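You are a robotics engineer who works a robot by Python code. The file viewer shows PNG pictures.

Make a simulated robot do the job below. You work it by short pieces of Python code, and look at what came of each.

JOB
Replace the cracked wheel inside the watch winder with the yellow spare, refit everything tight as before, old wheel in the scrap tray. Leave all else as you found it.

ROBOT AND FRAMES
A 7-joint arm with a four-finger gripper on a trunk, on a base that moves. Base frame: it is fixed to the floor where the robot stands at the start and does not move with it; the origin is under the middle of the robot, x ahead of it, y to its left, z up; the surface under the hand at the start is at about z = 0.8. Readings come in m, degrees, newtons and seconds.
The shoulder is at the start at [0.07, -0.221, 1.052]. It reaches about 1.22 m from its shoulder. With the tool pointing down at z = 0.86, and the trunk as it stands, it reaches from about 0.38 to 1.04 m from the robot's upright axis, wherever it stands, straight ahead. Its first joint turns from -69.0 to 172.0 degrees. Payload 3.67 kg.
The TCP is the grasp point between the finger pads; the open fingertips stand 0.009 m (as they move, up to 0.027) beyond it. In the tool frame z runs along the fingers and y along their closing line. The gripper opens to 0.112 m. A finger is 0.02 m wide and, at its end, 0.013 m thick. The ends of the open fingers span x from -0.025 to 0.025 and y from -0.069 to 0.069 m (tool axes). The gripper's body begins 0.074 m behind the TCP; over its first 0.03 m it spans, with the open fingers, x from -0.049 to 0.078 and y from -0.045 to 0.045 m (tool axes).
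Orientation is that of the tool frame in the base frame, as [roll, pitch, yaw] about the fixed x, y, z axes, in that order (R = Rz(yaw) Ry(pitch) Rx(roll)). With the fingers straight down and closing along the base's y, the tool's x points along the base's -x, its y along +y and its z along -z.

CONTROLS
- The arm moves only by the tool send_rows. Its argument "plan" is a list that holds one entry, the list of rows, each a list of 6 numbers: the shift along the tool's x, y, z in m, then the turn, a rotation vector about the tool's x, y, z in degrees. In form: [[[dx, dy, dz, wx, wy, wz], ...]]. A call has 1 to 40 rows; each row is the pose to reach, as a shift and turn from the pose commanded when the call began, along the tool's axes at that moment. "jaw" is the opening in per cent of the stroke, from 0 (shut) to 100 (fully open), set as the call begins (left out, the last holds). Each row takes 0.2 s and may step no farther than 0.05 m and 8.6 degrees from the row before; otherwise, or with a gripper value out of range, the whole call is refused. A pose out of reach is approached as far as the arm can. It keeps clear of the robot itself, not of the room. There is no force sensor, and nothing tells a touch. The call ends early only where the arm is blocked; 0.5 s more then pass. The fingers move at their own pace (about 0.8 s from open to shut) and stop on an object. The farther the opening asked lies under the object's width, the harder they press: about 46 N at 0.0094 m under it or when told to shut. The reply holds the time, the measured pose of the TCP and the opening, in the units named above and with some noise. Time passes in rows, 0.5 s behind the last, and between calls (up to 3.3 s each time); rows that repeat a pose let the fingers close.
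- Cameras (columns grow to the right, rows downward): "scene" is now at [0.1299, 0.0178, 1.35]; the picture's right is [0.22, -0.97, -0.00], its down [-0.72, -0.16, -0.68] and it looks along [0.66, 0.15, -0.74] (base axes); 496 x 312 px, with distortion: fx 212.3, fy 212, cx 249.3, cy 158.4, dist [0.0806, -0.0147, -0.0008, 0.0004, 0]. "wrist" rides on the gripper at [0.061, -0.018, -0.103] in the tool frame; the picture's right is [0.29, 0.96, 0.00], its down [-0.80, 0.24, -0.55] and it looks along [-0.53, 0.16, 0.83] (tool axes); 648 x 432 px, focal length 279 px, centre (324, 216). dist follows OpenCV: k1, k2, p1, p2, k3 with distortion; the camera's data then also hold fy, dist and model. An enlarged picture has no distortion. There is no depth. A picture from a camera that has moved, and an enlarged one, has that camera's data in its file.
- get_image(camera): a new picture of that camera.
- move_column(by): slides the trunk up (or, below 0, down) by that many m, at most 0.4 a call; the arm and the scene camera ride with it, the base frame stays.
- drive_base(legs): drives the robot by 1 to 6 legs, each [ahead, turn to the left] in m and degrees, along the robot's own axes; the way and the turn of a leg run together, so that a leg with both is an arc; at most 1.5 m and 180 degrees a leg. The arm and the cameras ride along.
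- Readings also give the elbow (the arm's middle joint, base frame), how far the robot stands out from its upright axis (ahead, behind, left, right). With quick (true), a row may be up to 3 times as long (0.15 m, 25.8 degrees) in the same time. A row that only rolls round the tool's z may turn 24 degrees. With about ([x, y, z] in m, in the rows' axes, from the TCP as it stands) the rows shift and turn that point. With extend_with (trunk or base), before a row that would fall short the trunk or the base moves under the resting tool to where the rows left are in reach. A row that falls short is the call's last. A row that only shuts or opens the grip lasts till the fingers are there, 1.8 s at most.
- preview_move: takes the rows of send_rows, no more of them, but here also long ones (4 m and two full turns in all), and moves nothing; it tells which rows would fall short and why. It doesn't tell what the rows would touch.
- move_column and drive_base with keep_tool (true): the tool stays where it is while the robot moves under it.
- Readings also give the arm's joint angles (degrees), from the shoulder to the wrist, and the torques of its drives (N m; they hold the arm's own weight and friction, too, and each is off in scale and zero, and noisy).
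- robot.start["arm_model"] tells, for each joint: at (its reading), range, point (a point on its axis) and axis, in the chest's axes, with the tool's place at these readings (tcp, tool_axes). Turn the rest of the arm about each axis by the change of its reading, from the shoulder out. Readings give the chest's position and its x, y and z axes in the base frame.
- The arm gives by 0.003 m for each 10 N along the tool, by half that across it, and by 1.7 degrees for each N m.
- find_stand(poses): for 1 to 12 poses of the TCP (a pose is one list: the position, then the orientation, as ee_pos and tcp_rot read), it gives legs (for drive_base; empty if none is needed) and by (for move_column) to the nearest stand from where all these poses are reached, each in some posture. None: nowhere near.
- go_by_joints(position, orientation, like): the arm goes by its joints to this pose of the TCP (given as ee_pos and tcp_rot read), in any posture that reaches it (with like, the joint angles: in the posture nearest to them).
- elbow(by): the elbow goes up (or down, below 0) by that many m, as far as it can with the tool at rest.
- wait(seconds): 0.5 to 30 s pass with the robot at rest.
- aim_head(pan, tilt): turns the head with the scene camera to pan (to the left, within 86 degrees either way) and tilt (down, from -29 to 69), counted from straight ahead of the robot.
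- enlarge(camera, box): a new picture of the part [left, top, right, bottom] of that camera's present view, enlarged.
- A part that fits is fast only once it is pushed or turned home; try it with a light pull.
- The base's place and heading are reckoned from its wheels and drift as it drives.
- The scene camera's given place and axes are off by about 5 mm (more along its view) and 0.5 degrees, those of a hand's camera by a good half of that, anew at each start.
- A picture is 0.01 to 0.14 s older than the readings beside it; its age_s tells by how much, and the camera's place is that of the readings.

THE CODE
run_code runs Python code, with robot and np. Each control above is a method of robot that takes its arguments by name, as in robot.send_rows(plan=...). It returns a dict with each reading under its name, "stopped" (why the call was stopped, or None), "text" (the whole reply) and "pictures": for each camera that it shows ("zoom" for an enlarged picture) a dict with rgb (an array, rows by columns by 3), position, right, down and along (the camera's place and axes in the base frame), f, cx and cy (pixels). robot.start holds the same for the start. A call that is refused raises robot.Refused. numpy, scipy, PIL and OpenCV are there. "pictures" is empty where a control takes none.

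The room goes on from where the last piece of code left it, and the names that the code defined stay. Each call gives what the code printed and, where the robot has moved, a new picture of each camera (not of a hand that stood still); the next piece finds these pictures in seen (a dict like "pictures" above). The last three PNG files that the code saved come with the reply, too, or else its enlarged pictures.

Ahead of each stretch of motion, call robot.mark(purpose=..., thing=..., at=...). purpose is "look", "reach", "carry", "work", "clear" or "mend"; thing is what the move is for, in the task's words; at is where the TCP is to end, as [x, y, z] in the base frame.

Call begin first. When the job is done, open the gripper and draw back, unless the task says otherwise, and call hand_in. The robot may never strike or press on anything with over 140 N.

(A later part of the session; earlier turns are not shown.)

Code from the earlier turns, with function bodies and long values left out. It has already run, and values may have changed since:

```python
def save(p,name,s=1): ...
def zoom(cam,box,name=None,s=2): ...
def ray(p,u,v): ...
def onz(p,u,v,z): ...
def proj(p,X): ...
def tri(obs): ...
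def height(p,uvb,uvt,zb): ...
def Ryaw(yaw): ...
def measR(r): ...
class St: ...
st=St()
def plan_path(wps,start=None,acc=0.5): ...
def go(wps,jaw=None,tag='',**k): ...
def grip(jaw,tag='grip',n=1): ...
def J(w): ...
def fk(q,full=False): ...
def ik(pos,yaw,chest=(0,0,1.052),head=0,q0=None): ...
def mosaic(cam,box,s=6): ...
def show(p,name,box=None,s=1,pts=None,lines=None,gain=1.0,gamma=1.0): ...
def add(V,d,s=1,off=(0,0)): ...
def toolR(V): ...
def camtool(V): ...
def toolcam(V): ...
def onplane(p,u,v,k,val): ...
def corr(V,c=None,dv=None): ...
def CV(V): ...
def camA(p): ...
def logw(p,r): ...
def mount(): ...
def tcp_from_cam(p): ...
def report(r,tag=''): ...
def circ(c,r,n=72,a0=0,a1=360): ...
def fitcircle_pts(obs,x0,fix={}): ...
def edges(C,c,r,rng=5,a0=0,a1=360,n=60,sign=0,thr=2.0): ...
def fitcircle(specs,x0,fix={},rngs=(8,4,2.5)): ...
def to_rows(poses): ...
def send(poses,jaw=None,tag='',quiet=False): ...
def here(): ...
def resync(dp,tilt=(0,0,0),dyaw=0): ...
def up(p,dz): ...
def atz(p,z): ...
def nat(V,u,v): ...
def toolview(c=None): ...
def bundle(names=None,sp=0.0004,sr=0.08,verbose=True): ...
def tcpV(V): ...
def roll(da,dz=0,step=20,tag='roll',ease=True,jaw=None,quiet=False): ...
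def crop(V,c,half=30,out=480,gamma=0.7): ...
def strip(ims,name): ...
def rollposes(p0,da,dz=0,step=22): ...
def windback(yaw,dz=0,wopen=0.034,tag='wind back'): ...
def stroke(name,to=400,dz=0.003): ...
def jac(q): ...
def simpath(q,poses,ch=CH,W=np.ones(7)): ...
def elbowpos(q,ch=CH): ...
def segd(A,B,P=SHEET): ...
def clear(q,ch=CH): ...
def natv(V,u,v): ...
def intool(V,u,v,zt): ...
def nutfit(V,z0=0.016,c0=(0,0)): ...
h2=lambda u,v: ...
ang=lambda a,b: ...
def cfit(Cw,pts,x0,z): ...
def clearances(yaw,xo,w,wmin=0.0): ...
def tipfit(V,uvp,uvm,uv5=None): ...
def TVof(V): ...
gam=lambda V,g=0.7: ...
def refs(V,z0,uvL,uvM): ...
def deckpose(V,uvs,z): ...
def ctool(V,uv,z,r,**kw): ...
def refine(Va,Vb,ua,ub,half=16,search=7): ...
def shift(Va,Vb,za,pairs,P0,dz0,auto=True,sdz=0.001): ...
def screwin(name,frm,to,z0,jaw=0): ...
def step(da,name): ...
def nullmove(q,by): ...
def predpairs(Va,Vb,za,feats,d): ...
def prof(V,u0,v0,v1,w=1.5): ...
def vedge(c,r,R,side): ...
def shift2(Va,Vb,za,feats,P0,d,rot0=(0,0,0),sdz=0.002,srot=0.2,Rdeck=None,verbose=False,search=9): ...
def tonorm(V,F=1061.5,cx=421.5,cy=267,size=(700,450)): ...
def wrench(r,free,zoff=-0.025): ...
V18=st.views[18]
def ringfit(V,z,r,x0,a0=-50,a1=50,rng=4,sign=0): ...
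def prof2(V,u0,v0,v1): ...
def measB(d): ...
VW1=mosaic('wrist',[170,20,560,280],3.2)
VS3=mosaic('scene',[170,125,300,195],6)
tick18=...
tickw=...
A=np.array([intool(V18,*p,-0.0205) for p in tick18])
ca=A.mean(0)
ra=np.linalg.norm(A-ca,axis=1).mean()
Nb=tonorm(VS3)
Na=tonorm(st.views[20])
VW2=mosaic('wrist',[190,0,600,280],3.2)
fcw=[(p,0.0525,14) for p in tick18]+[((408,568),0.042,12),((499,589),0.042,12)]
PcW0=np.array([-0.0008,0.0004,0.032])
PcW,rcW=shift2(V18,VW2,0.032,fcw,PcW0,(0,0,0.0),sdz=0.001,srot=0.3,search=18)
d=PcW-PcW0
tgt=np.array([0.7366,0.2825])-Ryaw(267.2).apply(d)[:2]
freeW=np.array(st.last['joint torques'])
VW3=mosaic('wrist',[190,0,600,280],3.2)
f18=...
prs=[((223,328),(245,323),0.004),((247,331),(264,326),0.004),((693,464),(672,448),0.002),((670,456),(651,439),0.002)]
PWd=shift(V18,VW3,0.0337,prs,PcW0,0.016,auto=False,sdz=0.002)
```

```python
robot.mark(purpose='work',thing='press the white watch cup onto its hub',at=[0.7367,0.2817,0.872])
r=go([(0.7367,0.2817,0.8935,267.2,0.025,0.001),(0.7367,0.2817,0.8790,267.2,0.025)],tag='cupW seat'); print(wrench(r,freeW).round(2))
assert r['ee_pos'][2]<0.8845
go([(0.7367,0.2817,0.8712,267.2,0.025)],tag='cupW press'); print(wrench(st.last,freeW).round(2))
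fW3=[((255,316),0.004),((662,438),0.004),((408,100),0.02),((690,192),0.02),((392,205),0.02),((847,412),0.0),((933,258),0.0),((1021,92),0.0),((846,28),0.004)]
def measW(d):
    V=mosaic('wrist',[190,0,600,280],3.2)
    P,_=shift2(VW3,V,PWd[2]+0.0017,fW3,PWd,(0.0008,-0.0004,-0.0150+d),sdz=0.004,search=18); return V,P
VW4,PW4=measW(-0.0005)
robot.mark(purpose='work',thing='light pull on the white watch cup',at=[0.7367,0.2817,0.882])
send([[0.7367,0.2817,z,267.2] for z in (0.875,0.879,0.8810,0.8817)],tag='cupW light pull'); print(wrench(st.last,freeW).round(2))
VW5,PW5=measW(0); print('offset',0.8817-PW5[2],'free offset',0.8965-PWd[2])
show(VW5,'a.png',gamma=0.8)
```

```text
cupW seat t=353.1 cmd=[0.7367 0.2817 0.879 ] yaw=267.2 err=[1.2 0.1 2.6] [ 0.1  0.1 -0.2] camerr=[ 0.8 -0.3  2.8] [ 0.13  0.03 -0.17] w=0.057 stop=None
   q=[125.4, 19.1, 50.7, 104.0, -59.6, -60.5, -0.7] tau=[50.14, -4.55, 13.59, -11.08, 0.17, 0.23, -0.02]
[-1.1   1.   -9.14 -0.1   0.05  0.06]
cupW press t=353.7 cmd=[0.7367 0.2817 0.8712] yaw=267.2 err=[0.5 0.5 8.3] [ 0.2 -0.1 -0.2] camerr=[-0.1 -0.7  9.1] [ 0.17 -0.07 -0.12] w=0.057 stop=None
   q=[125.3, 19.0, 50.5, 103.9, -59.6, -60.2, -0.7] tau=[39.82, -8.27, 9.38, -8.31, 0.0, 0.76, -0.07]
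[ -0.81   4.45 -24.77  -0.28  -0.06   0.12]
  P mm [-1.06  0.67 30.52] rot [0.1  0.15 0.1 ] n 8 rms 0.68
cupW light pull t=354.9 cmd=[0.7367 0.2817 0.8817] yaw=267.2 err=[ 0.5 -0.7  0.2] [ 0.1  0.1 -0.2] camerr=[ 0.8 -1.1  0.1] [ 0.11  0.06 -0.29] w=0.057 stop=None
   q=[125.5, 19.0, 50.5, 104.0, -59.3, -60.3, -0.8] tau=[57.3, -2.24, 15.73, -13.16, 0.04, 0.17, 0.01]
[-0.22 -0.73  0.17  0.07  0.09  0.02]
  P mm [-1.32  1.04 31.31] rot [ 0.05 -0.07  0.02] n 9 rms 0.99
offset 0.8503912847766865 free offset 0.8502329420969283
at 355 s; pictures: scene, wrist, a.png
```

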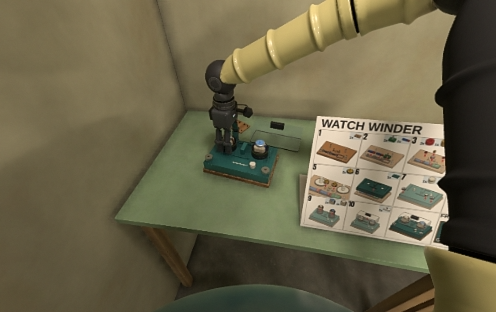

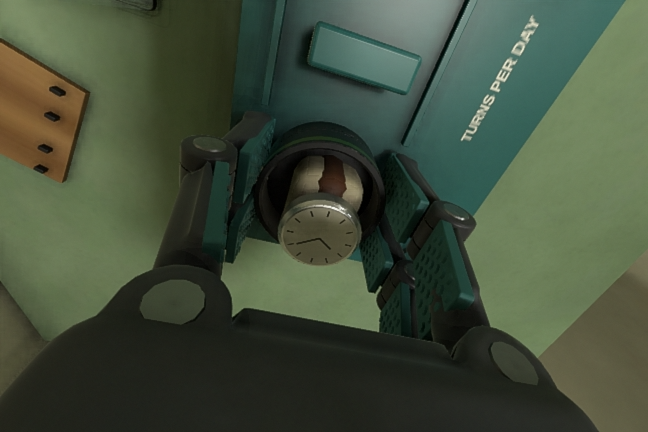

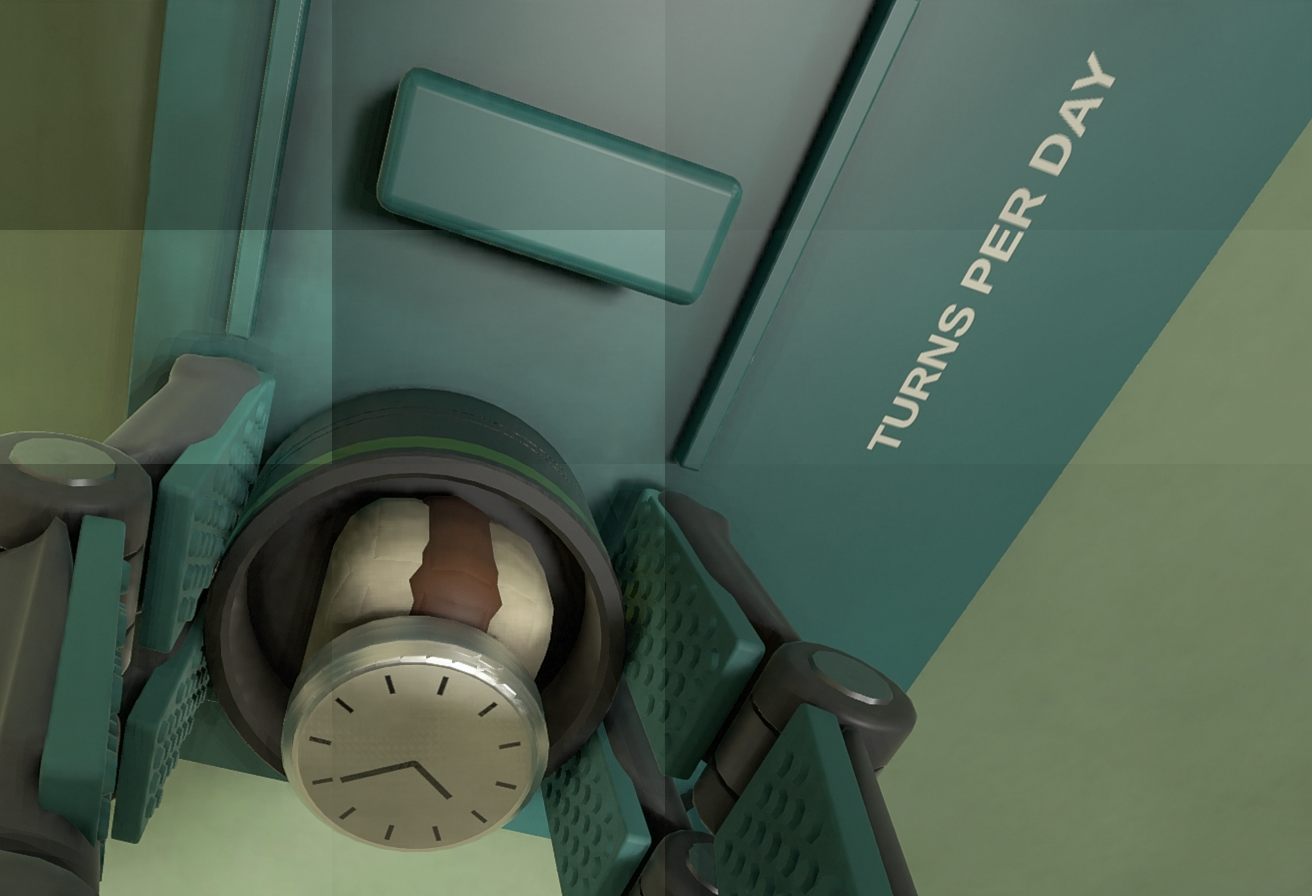

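```python
wps=[(0.7367,0.2817,0.95,267.2,0.13,0.015),(0.872,0.137,0.95,267,0.24,0.02),(0.8746,0.1336,0.922,267,0.08)]
ps=plan_path(wps); Q=simpath(st.last['joint angles'],ps); cl=np.array([clear(q) for q in Q]); print(cl.min(0).round(3),Q[-1].round(0))
assert cl[:,:5].min()>0.025
robot.mark(purpose='clear',thing='cup with the white watch',at=[0.7367,0.2817,0.95])
send([[0.7367,0.2817,0.8808,267.2]],J(0.072),'cupW release2')
VW6=mosaic('wrist',[190,0,600,280],3.2)
ps=plan_path(wps); k=int(np.argmax(ps[:,2]>0.935))+1
send(ps[:k],None,'rise',quiet=True)
robot.mark(purpose='reach',thing='hood handle',at=[0.8746,0.1336,0.8965])
send(ps[k:],J(0.04),'above hood2')
VH1=mosaic('wrist',[150,0,560,300],3); print(VH1['id'])
show(VH1,'a.png',gamma=0.8)
VS4=mosaic('scene',[190,100,320,195],6); show(VS4,'b.png',s=1.6)
show(st.views[6],'c.png',gamma=0.8)
```

```text
[0.167 0.147 0.128 0.152 0.151 1.303] [127.  34.  47.  98. -61. -68. -19.]
cupW release2 t=355.5 cmd=[0.7367 0.2817 0.8808] yaw=267.2 err=[ 1.8  1.6 -0.4] [ 0.1  0.1 -0.2] camerr=[0.1 0.7 0.3] [ 0.15 -0.01 -0.19] w=0.0714 stop=None
   q=[125.5, 18.9, 50.4, 103.9, -59.3, -60.3, -0.8] tau=[55.94, -3.29, 15.37, -13.29, -0.01, 0.15, 0.02]
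above hood2 t=358.4 cmd=[0.8746 0.1336 0.922 ] yaw=267.0 err=[2.7 0.7 0.6] [0.1 0.1 0. ] camerr=[-0.1 -1.5  0.1] [ 0.05  0.11 -0.02] w=0.0396 stop=None
   q=[127.0, 33.8, 47.2, 97.7, -60.6, -68.8, -18.9] tau=[56.72, -15.26, 16.77, -12.9, -0.12, 0.3, 0.08]
188
at 358 s; pictures: scene, wrist, a.png, b.png, c.png
```

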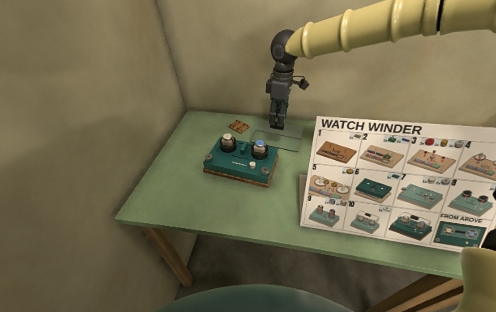

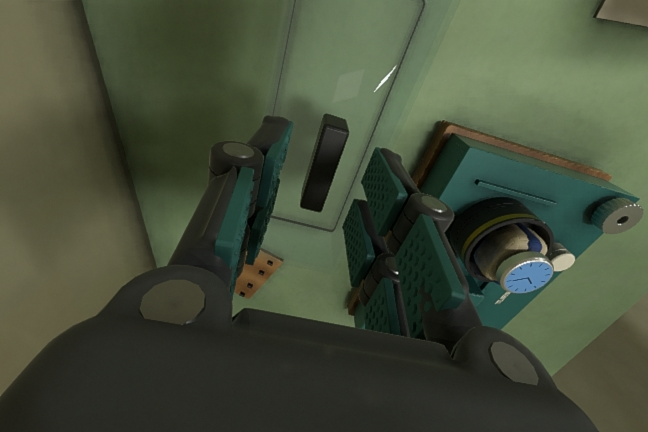

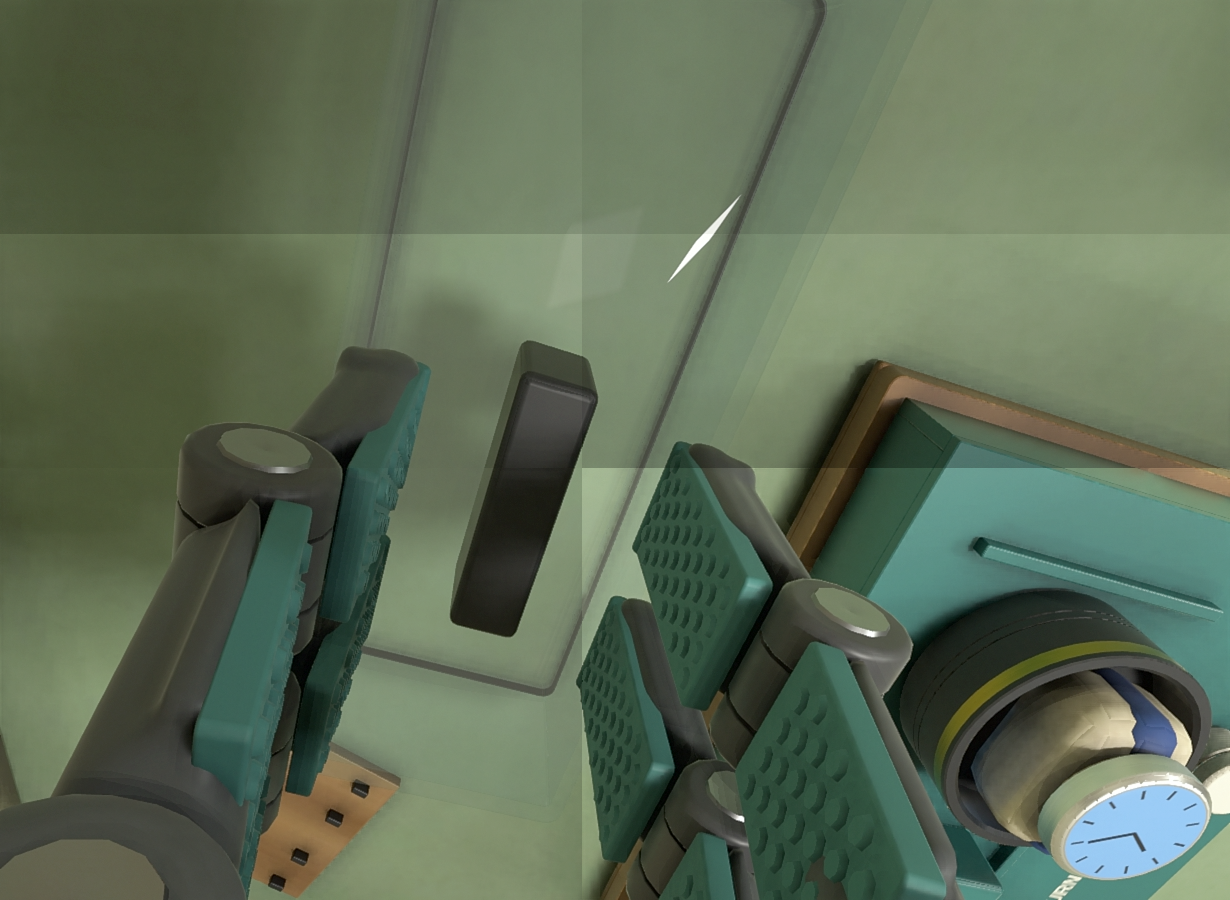

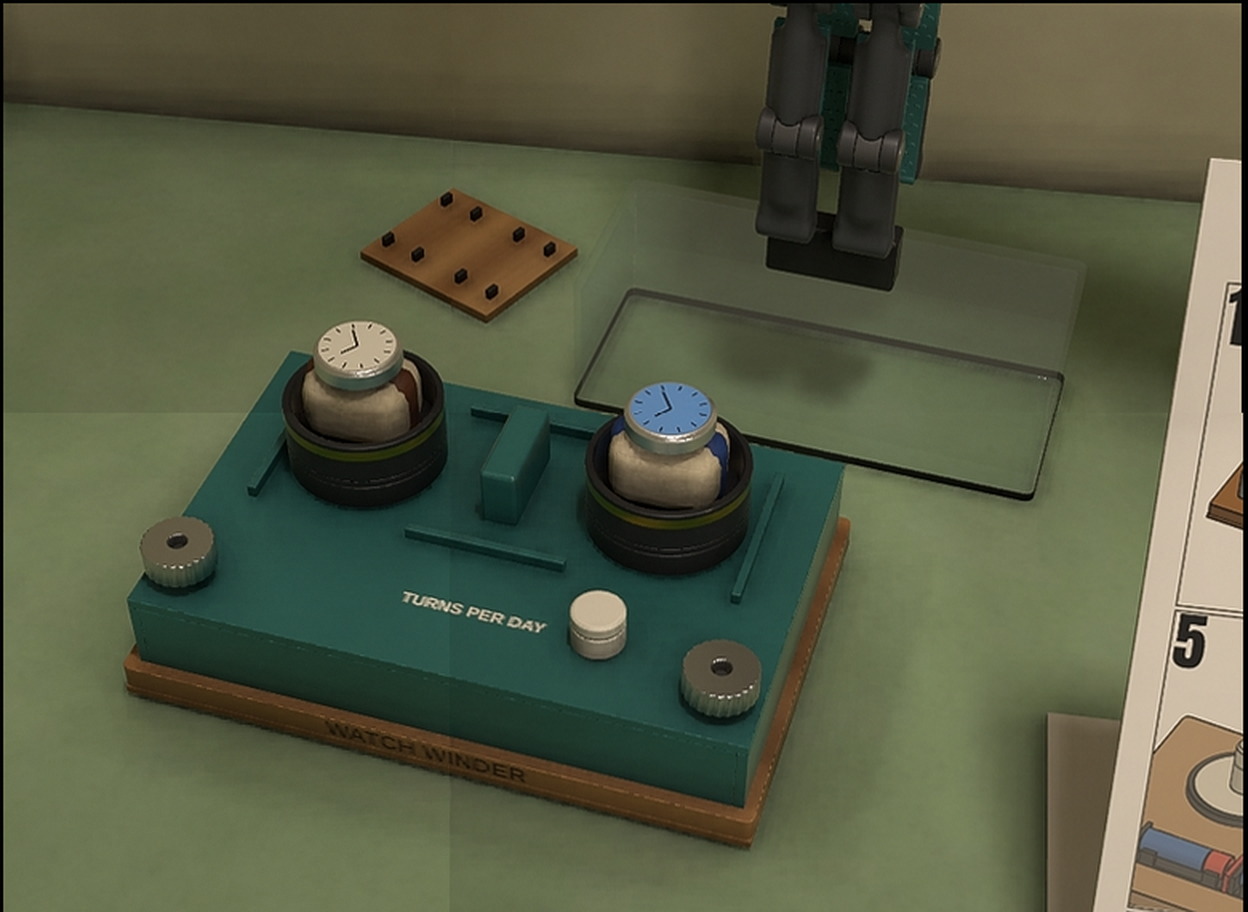

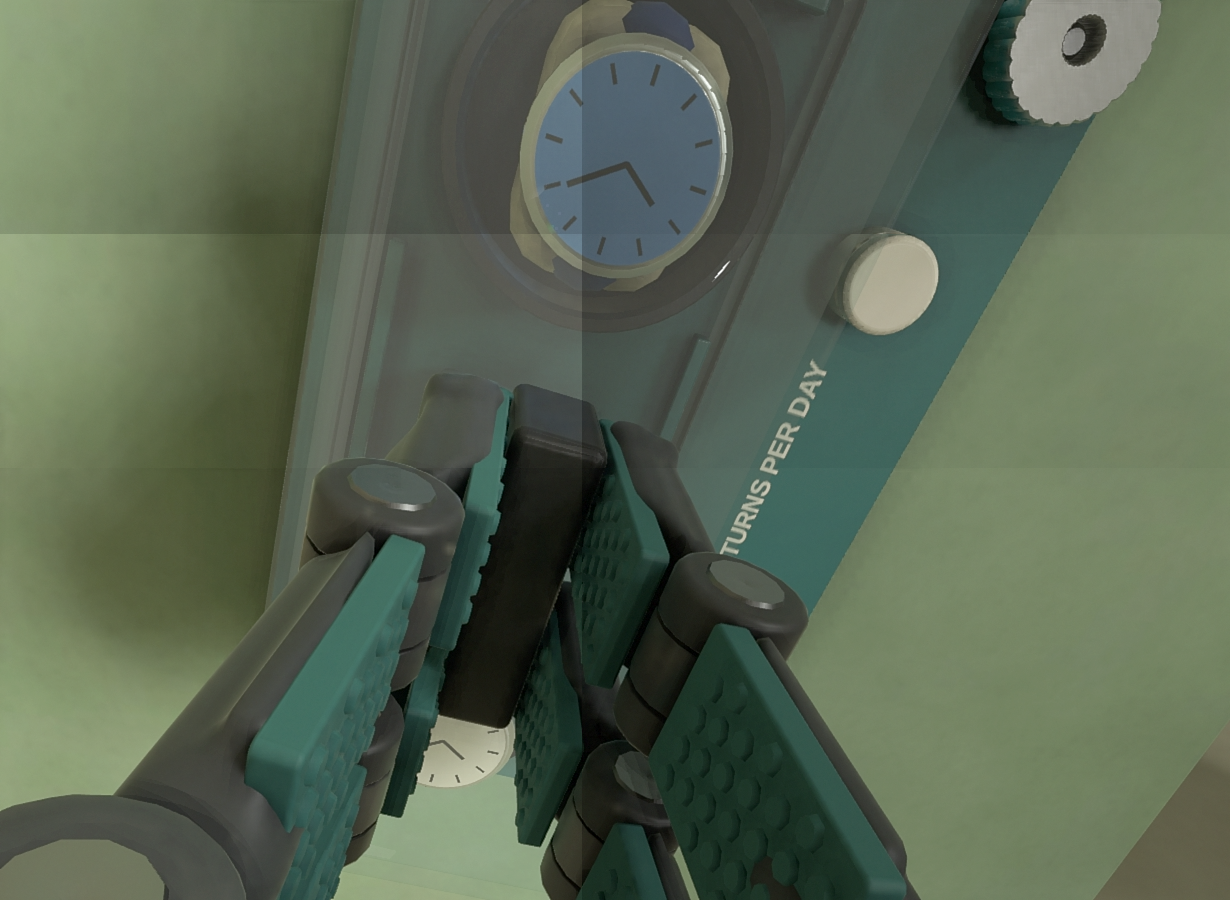

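```python
zT=0.9223-0.7995
rim={'frontR':(823,6),'frontL':(551,693)}
for k,p in rim.items(): print(k,(intool(VH1,*p,zT-0.0015)*1000).round(1))
for p in ((435,2),(403,175),(372,343),(366,651),(460,673),(800,70),(700,325),(590,600)): print(p,(intool(VH1,*p,zT-0.0015)*1000).round(1))
hc=[(522,372),(600,397),(514,639),(449,622)]
for z in (0.032,0.035,0.038):
    X=np.array([intool(VH1,*p,z) for p in hc]); print(z,(X.mean(0)*1000).round(2),'w',np.linalg.norm(X[0]-X[1]).round(4),np.linalg.norm(X[2]-X[3]).round(4),'l',np.linalg.norm(X[0]-X[3]).round(4),'ang',np.degrees(np.arctan2(*((X[0]+X[1]-X[2]-X[3])[[1,0]]))).round(2))
for z in (0.052,0.056,0.060): print('base',z,[(intool(VH1,*p,z)*1000).round(1) for p in ((522,340),(589,359))])
show(st.views[10],'a.png',gamma=0.8); show(st.views[8],'b.png',gamma=0.8); show(st.views[1],'c.png',s=2)
```

```text
frontR [ 94.6  39.6 121.3]
frontL [-95.7  40.7 121.3]
(435, 2) [ 71.2 -39.6 121.3]
(403, 175) [ 37.8 -39.2 121.3]
(372, 343) [ -1.8 -38.7 121.3]
(366, 651) [-97.2 -21.7 121.3]
(460, 673) [-96.7   9.6 121.3]
(800, 70) [ 83.1  40.1 121.3]
(700, 325) [ 27.1  40.8 121.3]
(590, 600) [-58.   41.1 121.3]
0.032 [ 1.62  0.57 32.  ] w 0.0132 0.0129 l 0.0488 ang -0.27
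0.035 [ 0.28  0.95 35.  ] w 0.0135 0.0132 l 0.0499 ang -0.27
0.038 [-1.06  1.32 38.  ] w 0.0138 0.0135 l 0.051 ang -0.27
base 0.052 [array([26.2, -6.3, 52. ]), array([26.5,  6.3, 52. ])]
base 0.056 [array([25.2, -6. , 56. ]), array([25.6,  6.9, 56. ])]
base 0.06 [array([24.3, -5.7, 60. ]), array([24.7,  7.5, 60. ])]
at 358 s; pictures: a.png, b.png, c.png
```

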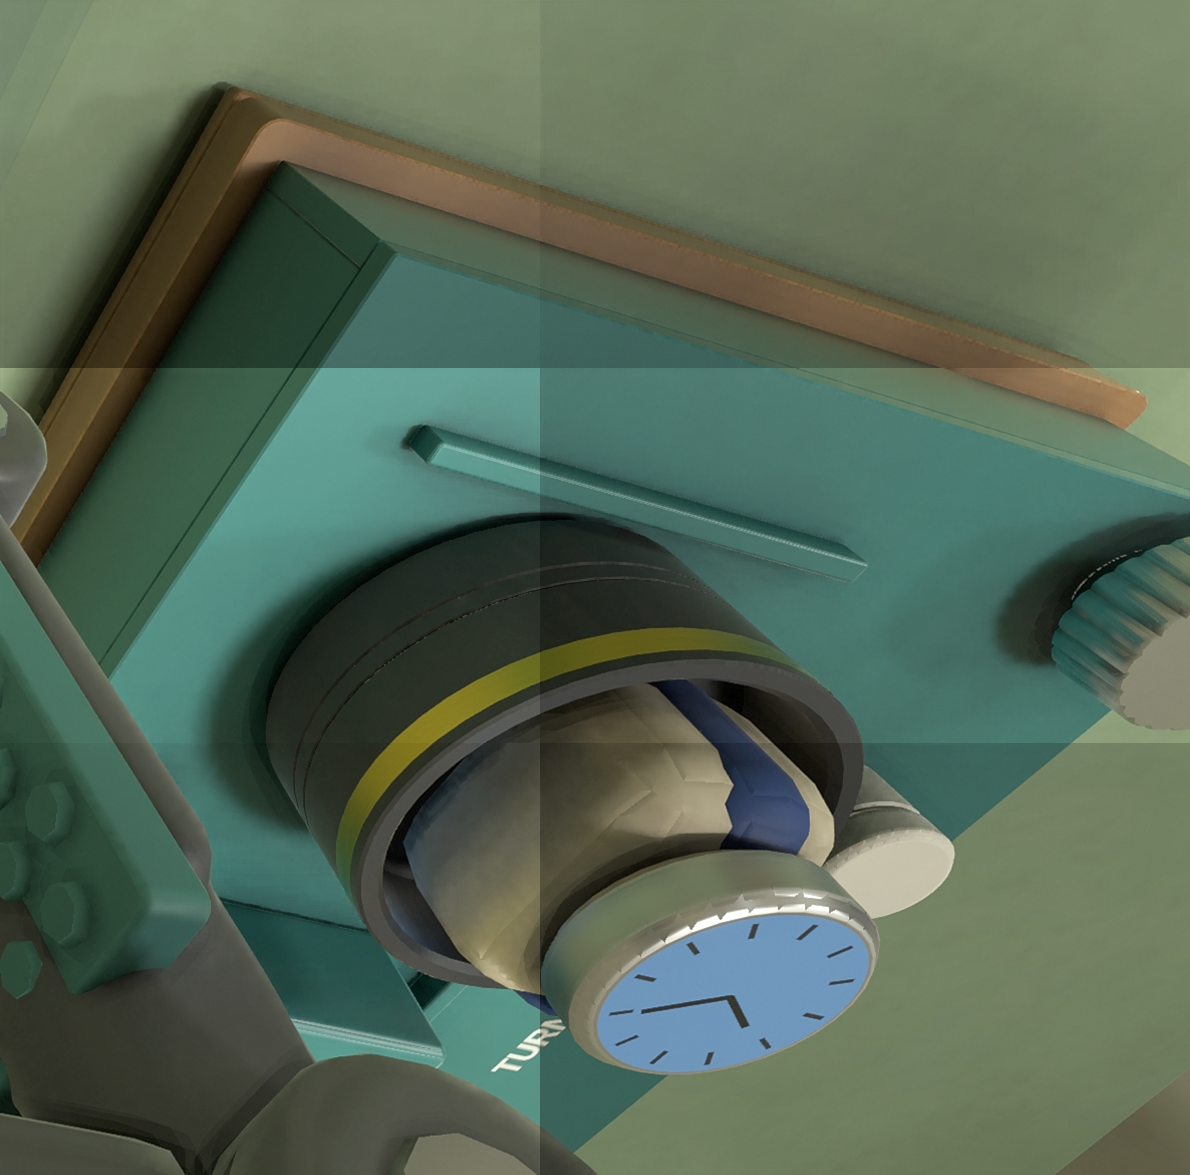

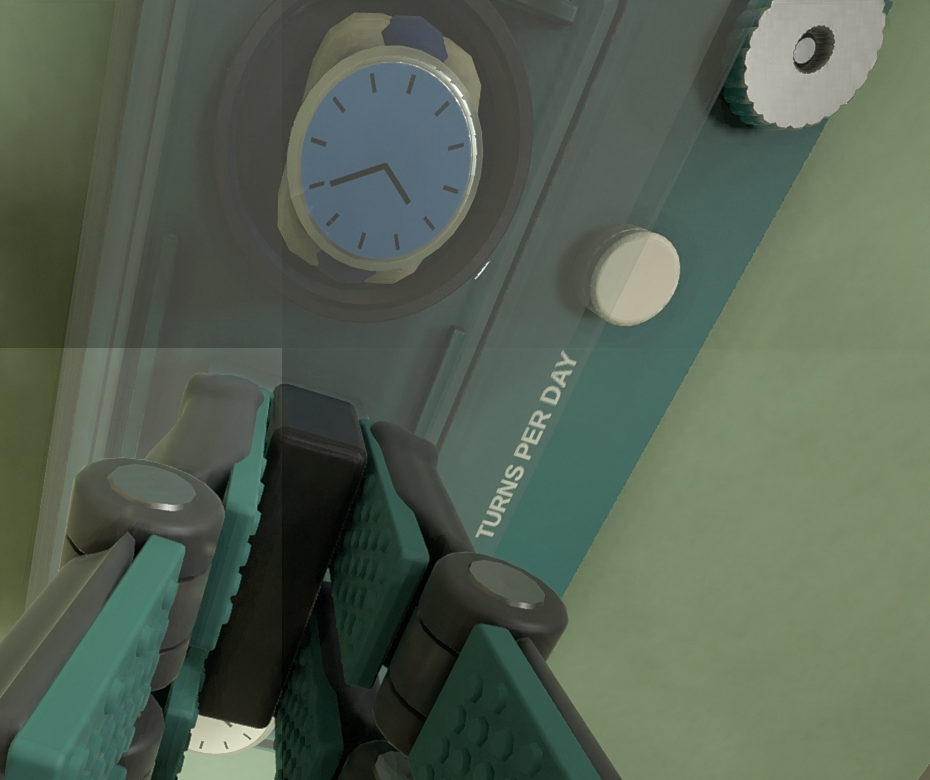

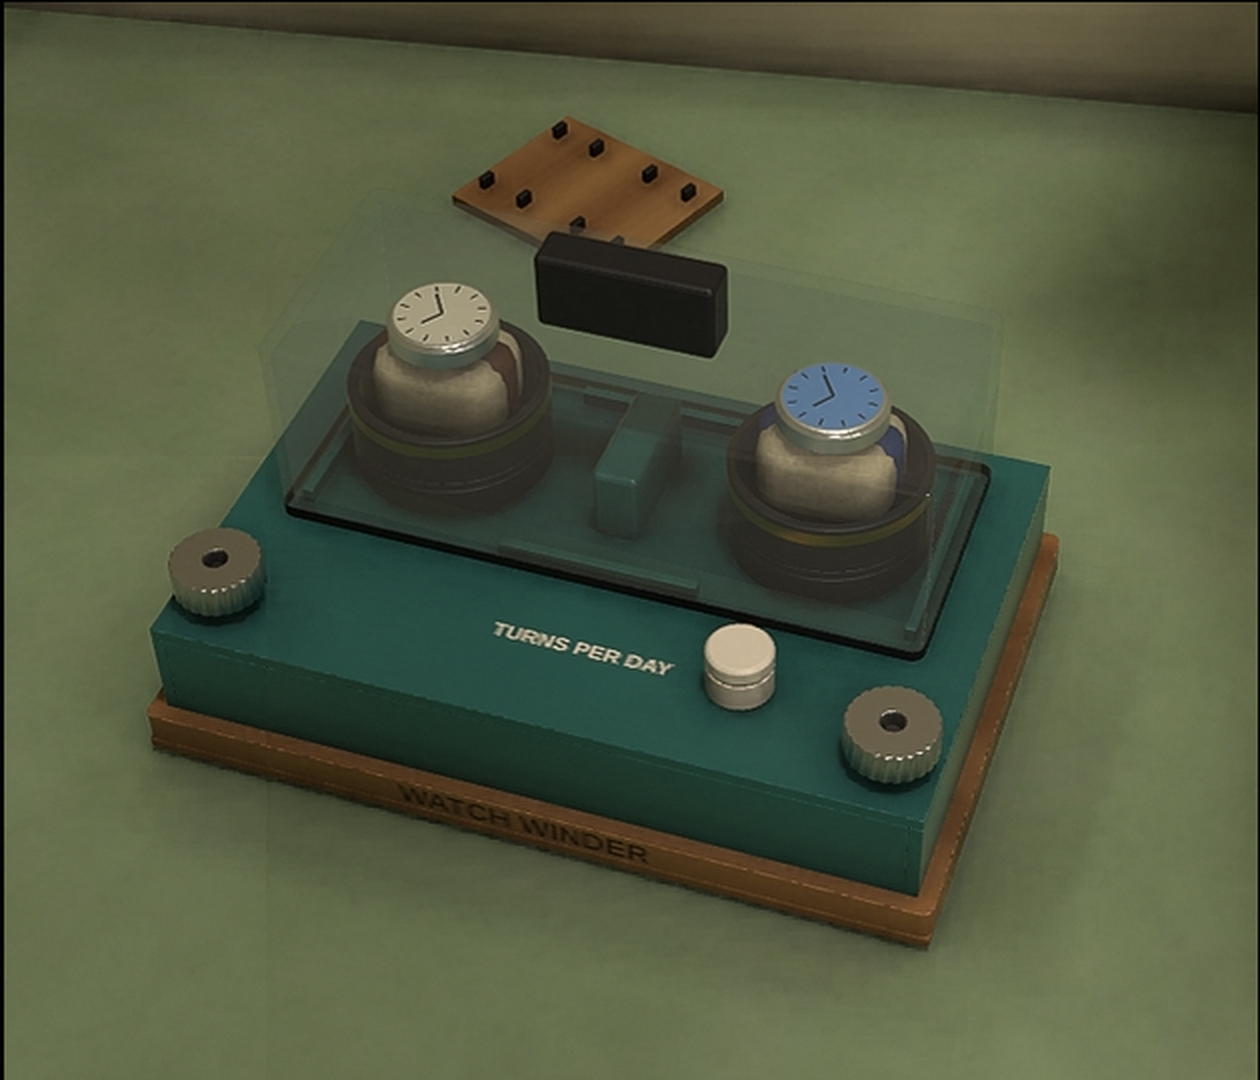

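```python
go([(0.8742,0.1340,0.8948,267.3,0.07)],jaw=J(0.028),tag='hood down2')
grip(0,'hood grip2')
VH2=mosaic('wrist',[150,0,560,300],3); print(VH2['id'])
show(VH2,'a.png',gamma=0.8)
strip([crop(st.views[6],(325,185),70,640,0.6),crop(VH2,(325,185),70,640,0.6)],'b.png')
```

```text
hood down2 t=359.3 cmd=[0.8742 0.134  0.8948] yaw=267.3 err=[ 1.8  0.2 -0.9] [ 0.1  0.2 -0.3] camerr=[ 0.4 -0.   0.1] [ 0.14  0.15 -0.26] w=0.0278 stop=None
   q=[125.7, 33.4, 46.0, 98.3, -61.6, -66.4, -18.3] tau=[57.94, -13.0, 16.56, -12.75, -0.08, 0.32, 0.05]
hood grip2 t=359.8 cmd=[0.8742 0.134  0.8948] yaw=267.3 err=[ 1.7  0.5 -0.3] [ 0.1  0.2 -0.3] camerr=[ 1.6 -0.6  0.7] [ 0.2   0.35 -0.27] w=0.0138 stop=None
   q=[125.7, 33.4, 46.0, 98.2, -61.5, -66.5, -18.5] tau=[56.54, -13.46, 17.06, -12.71, 0.05, 0.07, -0.09]
190
at 360 s; pictures: scene, wrist, a.png, b.png
```

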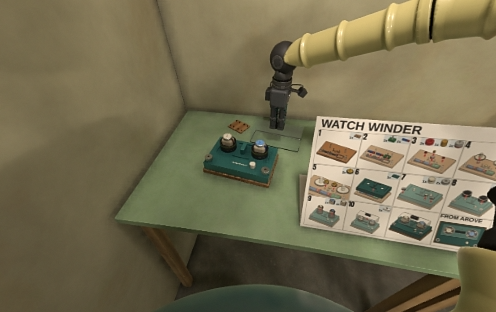

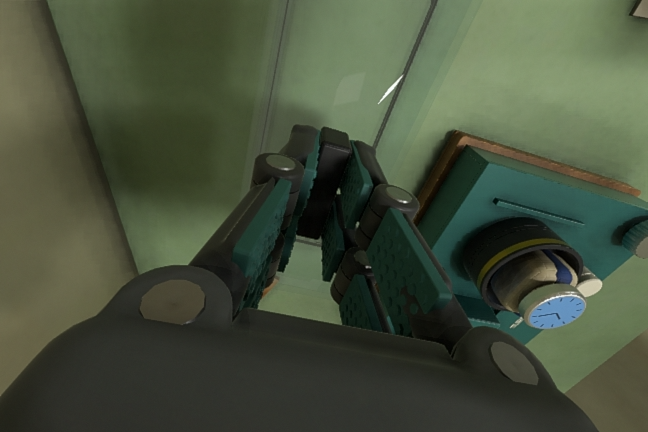

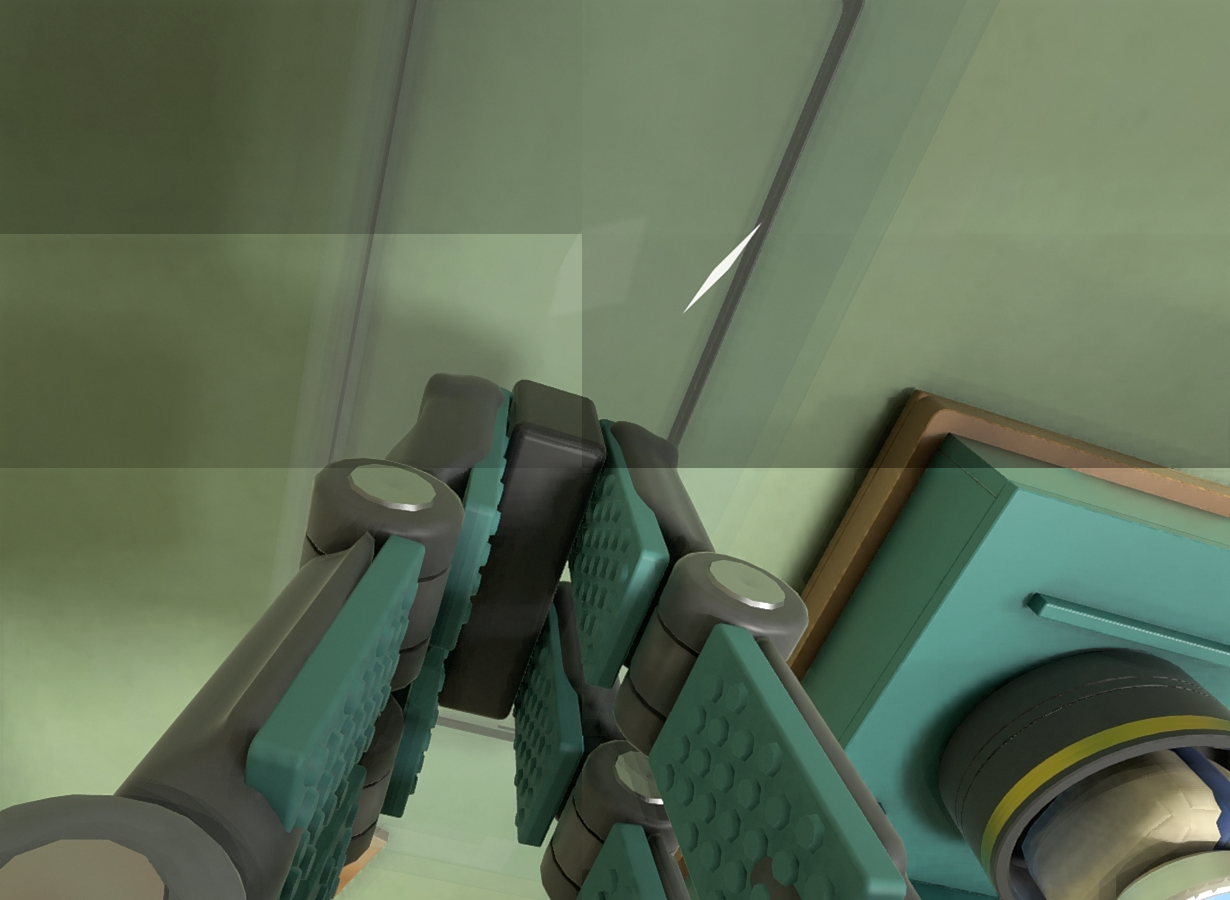

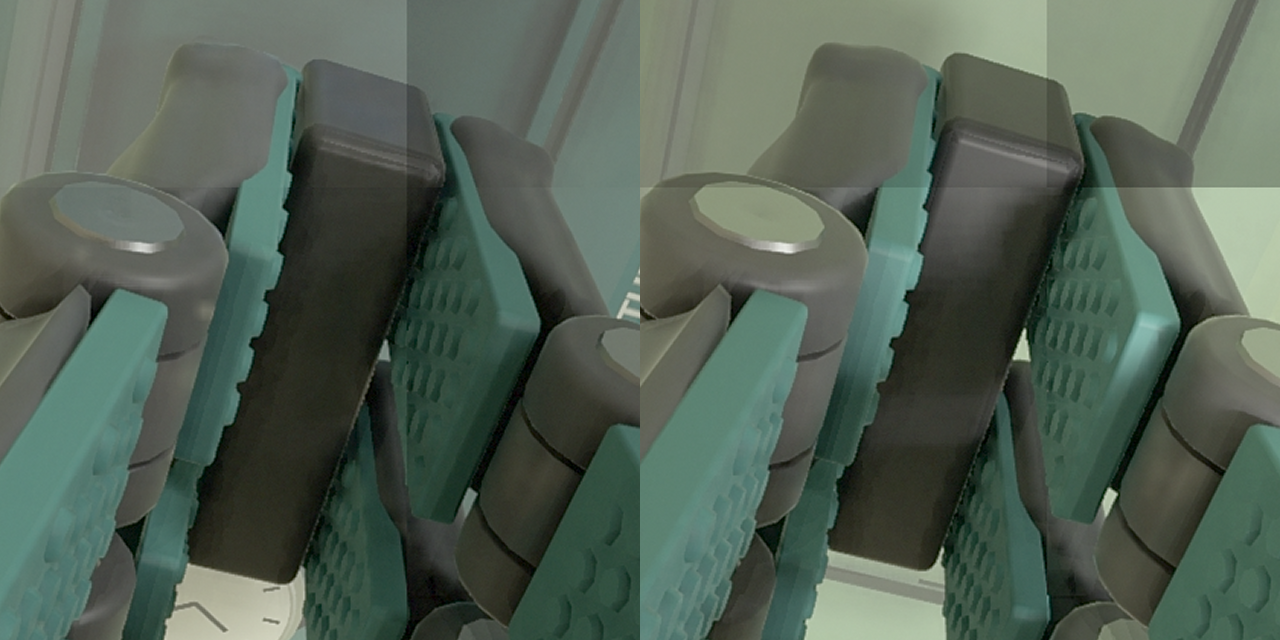

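```python
zT=0.8950-0.7995
for p in ((414,2),(375,225),(333,452),(852,3),(790,160),(720,330),(676,438),(445,724),(508,735)): print(p,(intool(VH2,*p,zT-0.0015)*1000).round(1))
wps=[(0.8742,0.1340,1.025,267.3,0.16,0.025),(0.7348,0.2258,1.025,267.7,0.2,0.015),(0.7348,0.2258,0.9545,267.7,0.07)]
ps=plan_path(wps); Q=simpath(st.last['joint angles'],ps); cl=np.array([clear(q) for q in Q]); print(cl.min(0).round(3),Q[-1].round(0)); print(ps.round(3))
assert cl[:,:5].min()>0.025
robot.mark(purpose='carry',thing='hood onto the deck',at=[0.7348,0.2258,0.9415])
send(ps,None,'hood over deck')
freeH=np.array(st.last['joint torques'])
VH3=mosaic('wrist',[230,0,540,260],3); print(VH3['id'])
show(VH3,'a.png',gamma=0.7)
VS5=mosaic('scene',[195,105,300,195],6); show(VS5,'b.png',s=2,gamma=0.8)
```

```text
(414, 2) [ 68.9 -40.6  94. ]
(375, 225) [ 29.9 -40.1  94. ]
(333, 452) [-22.3 -40.   94. ]
(852, 3) [92.6 37.7 94. ]
(790, 160) [66.3 38.4 94. ]
(720, 330) [31.7 38.6 94. ]
(676, 438) [ 5.5 38.8 94. ]
(445, 724) [-97.    6.9  94. ]
(508, 735) [-95.5  26.2  94. ]
[0.162 0.14  0.128 0.142 0.124 1.298] [132.  26.  51. 108. -56. -65.  -4.]
[[  0.874   0.134   0.908 267.3  ]
 [  0.874   0.134   0.937 267.3  ]
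 [  0.874   0.134   0.968 267.3  ]
 [  0.874   0.134   0.999 267.3  ]
 [  0.86    0.143   1.024 267.341]
 [  0.828   0.165   1.025 267.433]
 [  0.796   0.186   1.025 267.526]
 [  0.763   0.207   1.025 267.618]
 [  0.737   0.224   1.021 267.693]
 [  0.735   0.226   1.005 267.7  ]
 [  0.735   0.226   0.991 267.7  ]
 [  0.735   0.226   0.978 267.7  ]
 [  0.735   0.226   0.964 267.7  ]
 [  0.735   0.226   0.954 267.7  ]]
hood over deck t=363.1 cmd=[0.7348 0.2258 0.9545] yaw=267.7 err=[-0.8 -0.3 -1.4] [ 0.1  0.1 -0.2] camerr=[-0.7 -1.9  0.7] [ 0.25  0.22 -0.17] w=0.0138 stop=None
   q=[131.9, 26.0, 51.4, 108.4, -56.9, -65.5, -4.0] tau=[53.4, -6.97, 16.46, -14.57, 0.06, 0.23, -0.07]
191
at 363 s; pictures: scene, wrist, a.png, b.png
```

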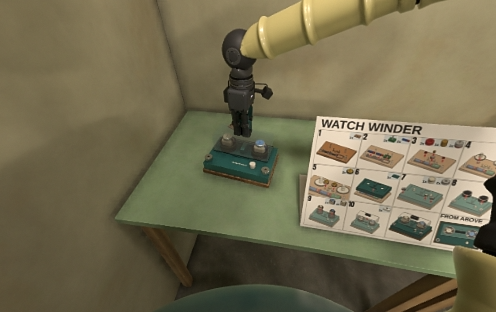

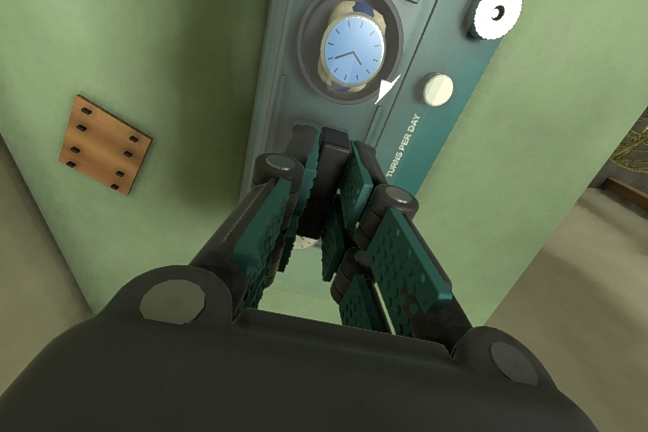

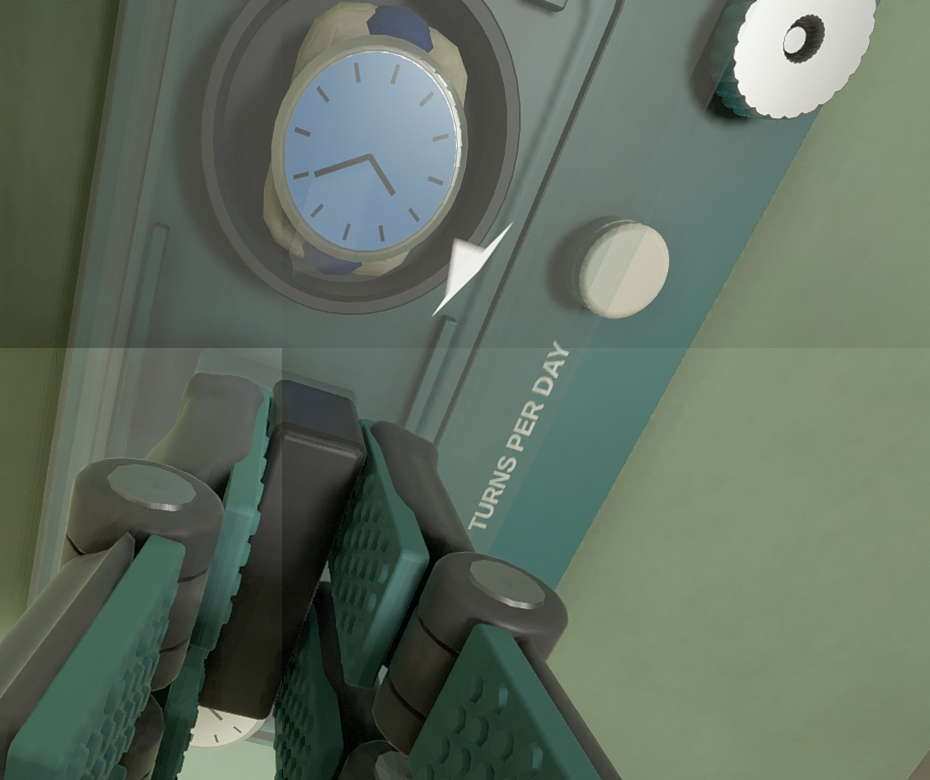

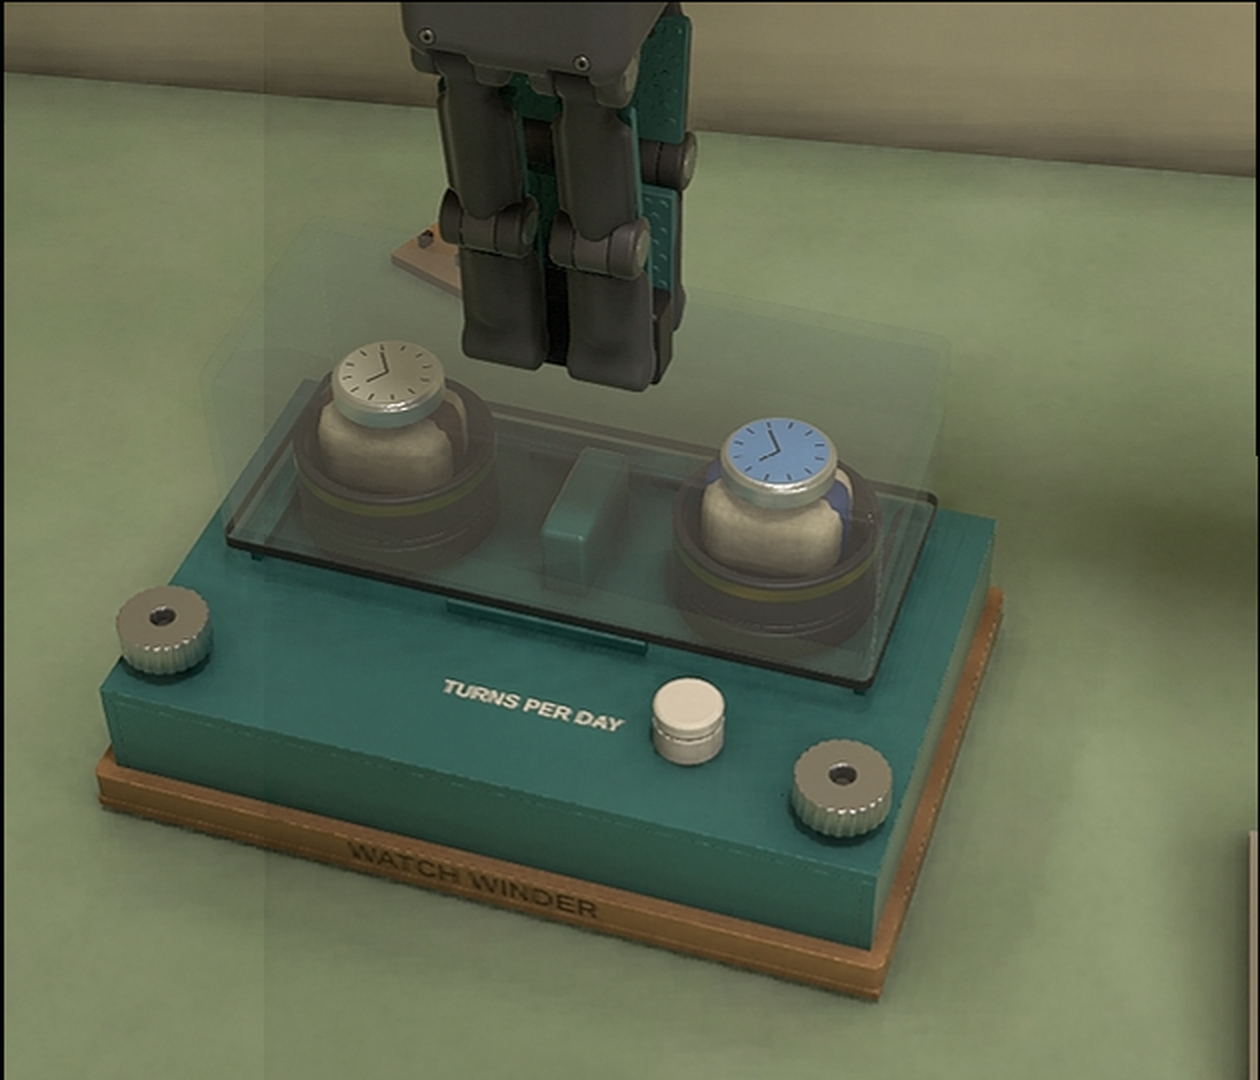

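```python
V8=st.views[8]; V6=st.views[6]
zd=0.9538-0.8463
show(VH3,'a.png',box=(100,200,520,460),s=3,gamma=0.6,gain=1.3)
for nm,p in (('backL',(152,224)),('backR',(168,227)),('backL2',(133,345)),('backR2',(149,347)),('frontL',(444,316)),('frontR',(459,320)),('frontL2',(409,420)),('frontR2',(423,424))): print(nm,(intool(VH3,*p,zd-0.004)*1000).round(1))
for p in ((613,10),(545,185),(480,345),(442,432)): print('rim',(intool(VH3,*p,0.094)*1000).round(1))
# deck centre from the seated reference: hood centre in V6 -> now
f6=[((815,372),0.0),((790,425),0.0),((765,480),0.0),((740,535),0.0),((1072,42),0.009),((893,285),0.0161,30),((700,345),0.004,12)]
for nm,p in (('V6 frontR',(709,341)),('V6 frontL',(696,337)),('V6 backR',(403,243)),('V6 backL',(388,240))): print(nm,(intool(V6,*p,0.0956-0.004)*1000).round(1))
PH3,rH3=shift2(V6,VH3,0.0956,f6,(0,0,0.0956),(0.001,-0.001,0.012),search=14)
print(rH3)
# hood's and deck's places in the scene: at the start and now
C1=CV(st.views[1]); C5=CV(VS5)
print('start rim',[onz(C1,u/2,v/2,0.8463).round(4) for u,v in ((287,515),(920,660))],'text',onz(C1,494/2,630/2,0.8463).round(4),onz(C1,672/2,668/2,0.8463).round(4))
print('now rim',[onz(C5,u/2,v/2,0.9538-0.0955).round(4) for u,v in ((227,545),(870,690))],'text',onz(C5,443/2,688/2,0.8463).round(4),onz(C5,622/2,724/2,0.8463).round(4))
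```

```text
backL [ 29.7 -37.7 103.5]
backR [ 30.1 -34.2 103.5]
backL2 [  2.8 -36.6 103.5]
backR2 [  3.5 -32.8 103.5]
frontL [ 30.7  31.9 103.5]
frontR [ 30.9  35.6 103.5]
frontL2 [  5.2  33.2 103.5]
frontR2 [  5.2  37.  103.5]
rim [91.7 38.4 94. ]
rim [62.  39.4 94. ]
rim [28.7 39.9 94. ]
rim [ 7.3 39.7 94. ]
V6 frontR [29.2 36.5 91.6]
V6 frontL [29.1 33.4 91.6]
V6 backR [ 28.7 -33.5  91.6]
V6 backL [ 28.3 -36.6  91.6]
  P mm [  0.88  -0.86 109.2 ] rot [ 0.03 -0.12  0.08] n 7 rms 0.93
[ 0.0289 -0.1186  0.0788]
start rim [array([0.6978, 0.3213, 0.8463]), array([0.6905, 0.1311, 0.8463])] text [0.6699 0.2478 0.8463] [0.6693 0.196  0.8463]
now rim [array([0.6976, 0.3198, 0.8583]), array([0.6904, 0.1292, 0.8583])] text [0.6708 0.2456 0.8463] [0.671  0.1938 0.8463]
at 363 s; pictures: a.png
```

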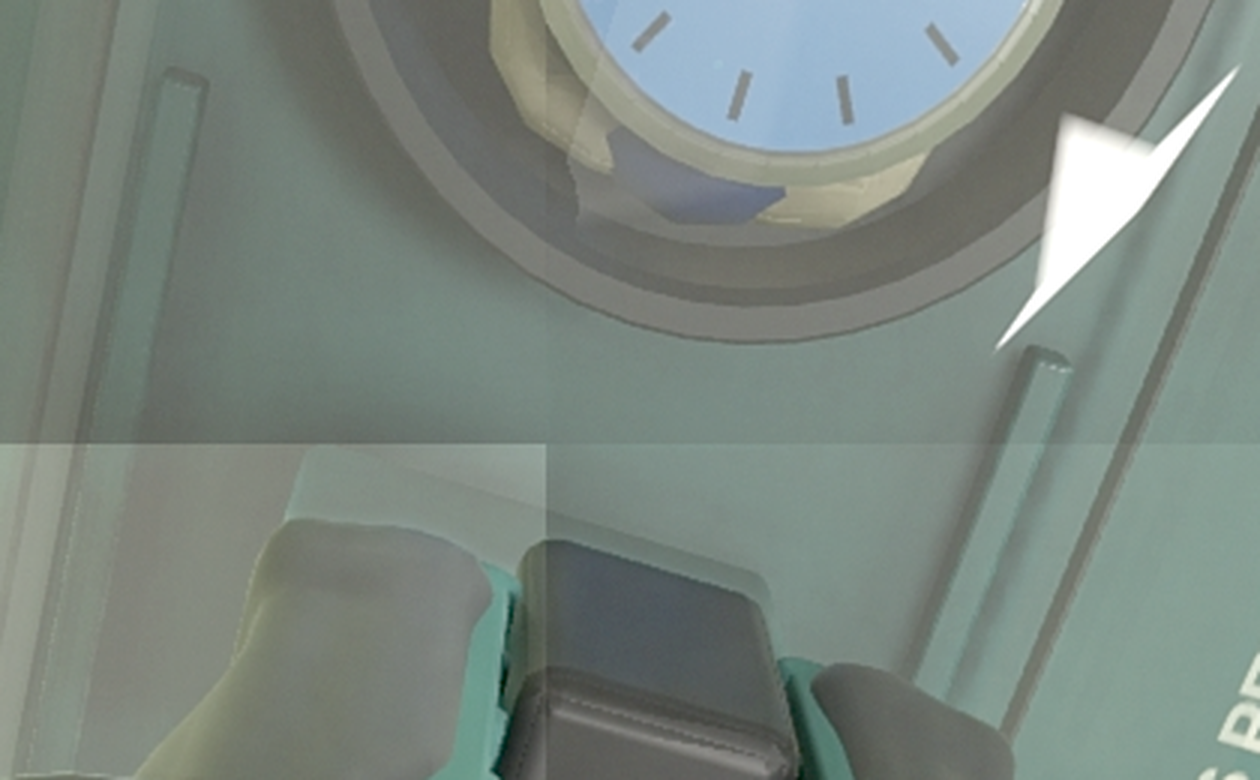

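```python
print([(intool(VH3,*p,0.094)*1000).round(1) for p in ((142,200),(122,330),(102,450))])
r=go([(0.7362,0.2253,0.9515,267.7,0.025,0.001),(0.7362,0.2253,0.9400,267.7,0.025)],tag='hood seat'); print(wrench(r,freeH,-0.095).round(2))
VH4=mosaic('wrist',[230,0,540,260],3); print(VH4['id'])
f3=[((558,352),0.0),((536,400),0.0),((510,455),0.0),((485,515),0.0),((795,40),0.009),((625,270),0.0161,30),((451,322),0.004,12),((160,230),0.004,12)]
PH4,rH4=shift2(VH3,VH4,0.1092,f3,PH3,(-0.0005,0.0014,-0.0133),sdz=0.004,search=16)
show(VH4,'a.png',gamma=0.7)
VS6=mosaic('scene',[195,105,300,195],6); show(VS6,'b.png',s=2,gamma=0.8)
```

```text
[array([ 34.9, -39.6,  94. ]), array([  8. , -38.7,  94. ]), array([-21.2, -38. ,  94. ])]
hood seat t=364.1 cmd=[0.7362 0.2253 0.94  ] yaw=267.7 err=[-1.  -0.9  5.5] [-0.1  0.3 -0.2] camerr=[-0.1 -1.9  4.2] [-0.07  0.3  -0.22] w=0.0138 stop=None
   q=[131.3, 25.6, 50.8, 108.3, -57.2, -64.8, -4.0] tau=[44.54, -10.59, 13.06, -13.31, -0.39, 1.63, 0.01]
[  1.98   5.12 -14.49  -0.17  -0.04  -0.06]
193
  P mm [  0.53  -0.24 100.07] rot [-0.16  0.12  0.02] n 8 rms 1.42
at 364 s; pictures: scene, wrist, a.png, b.png
```

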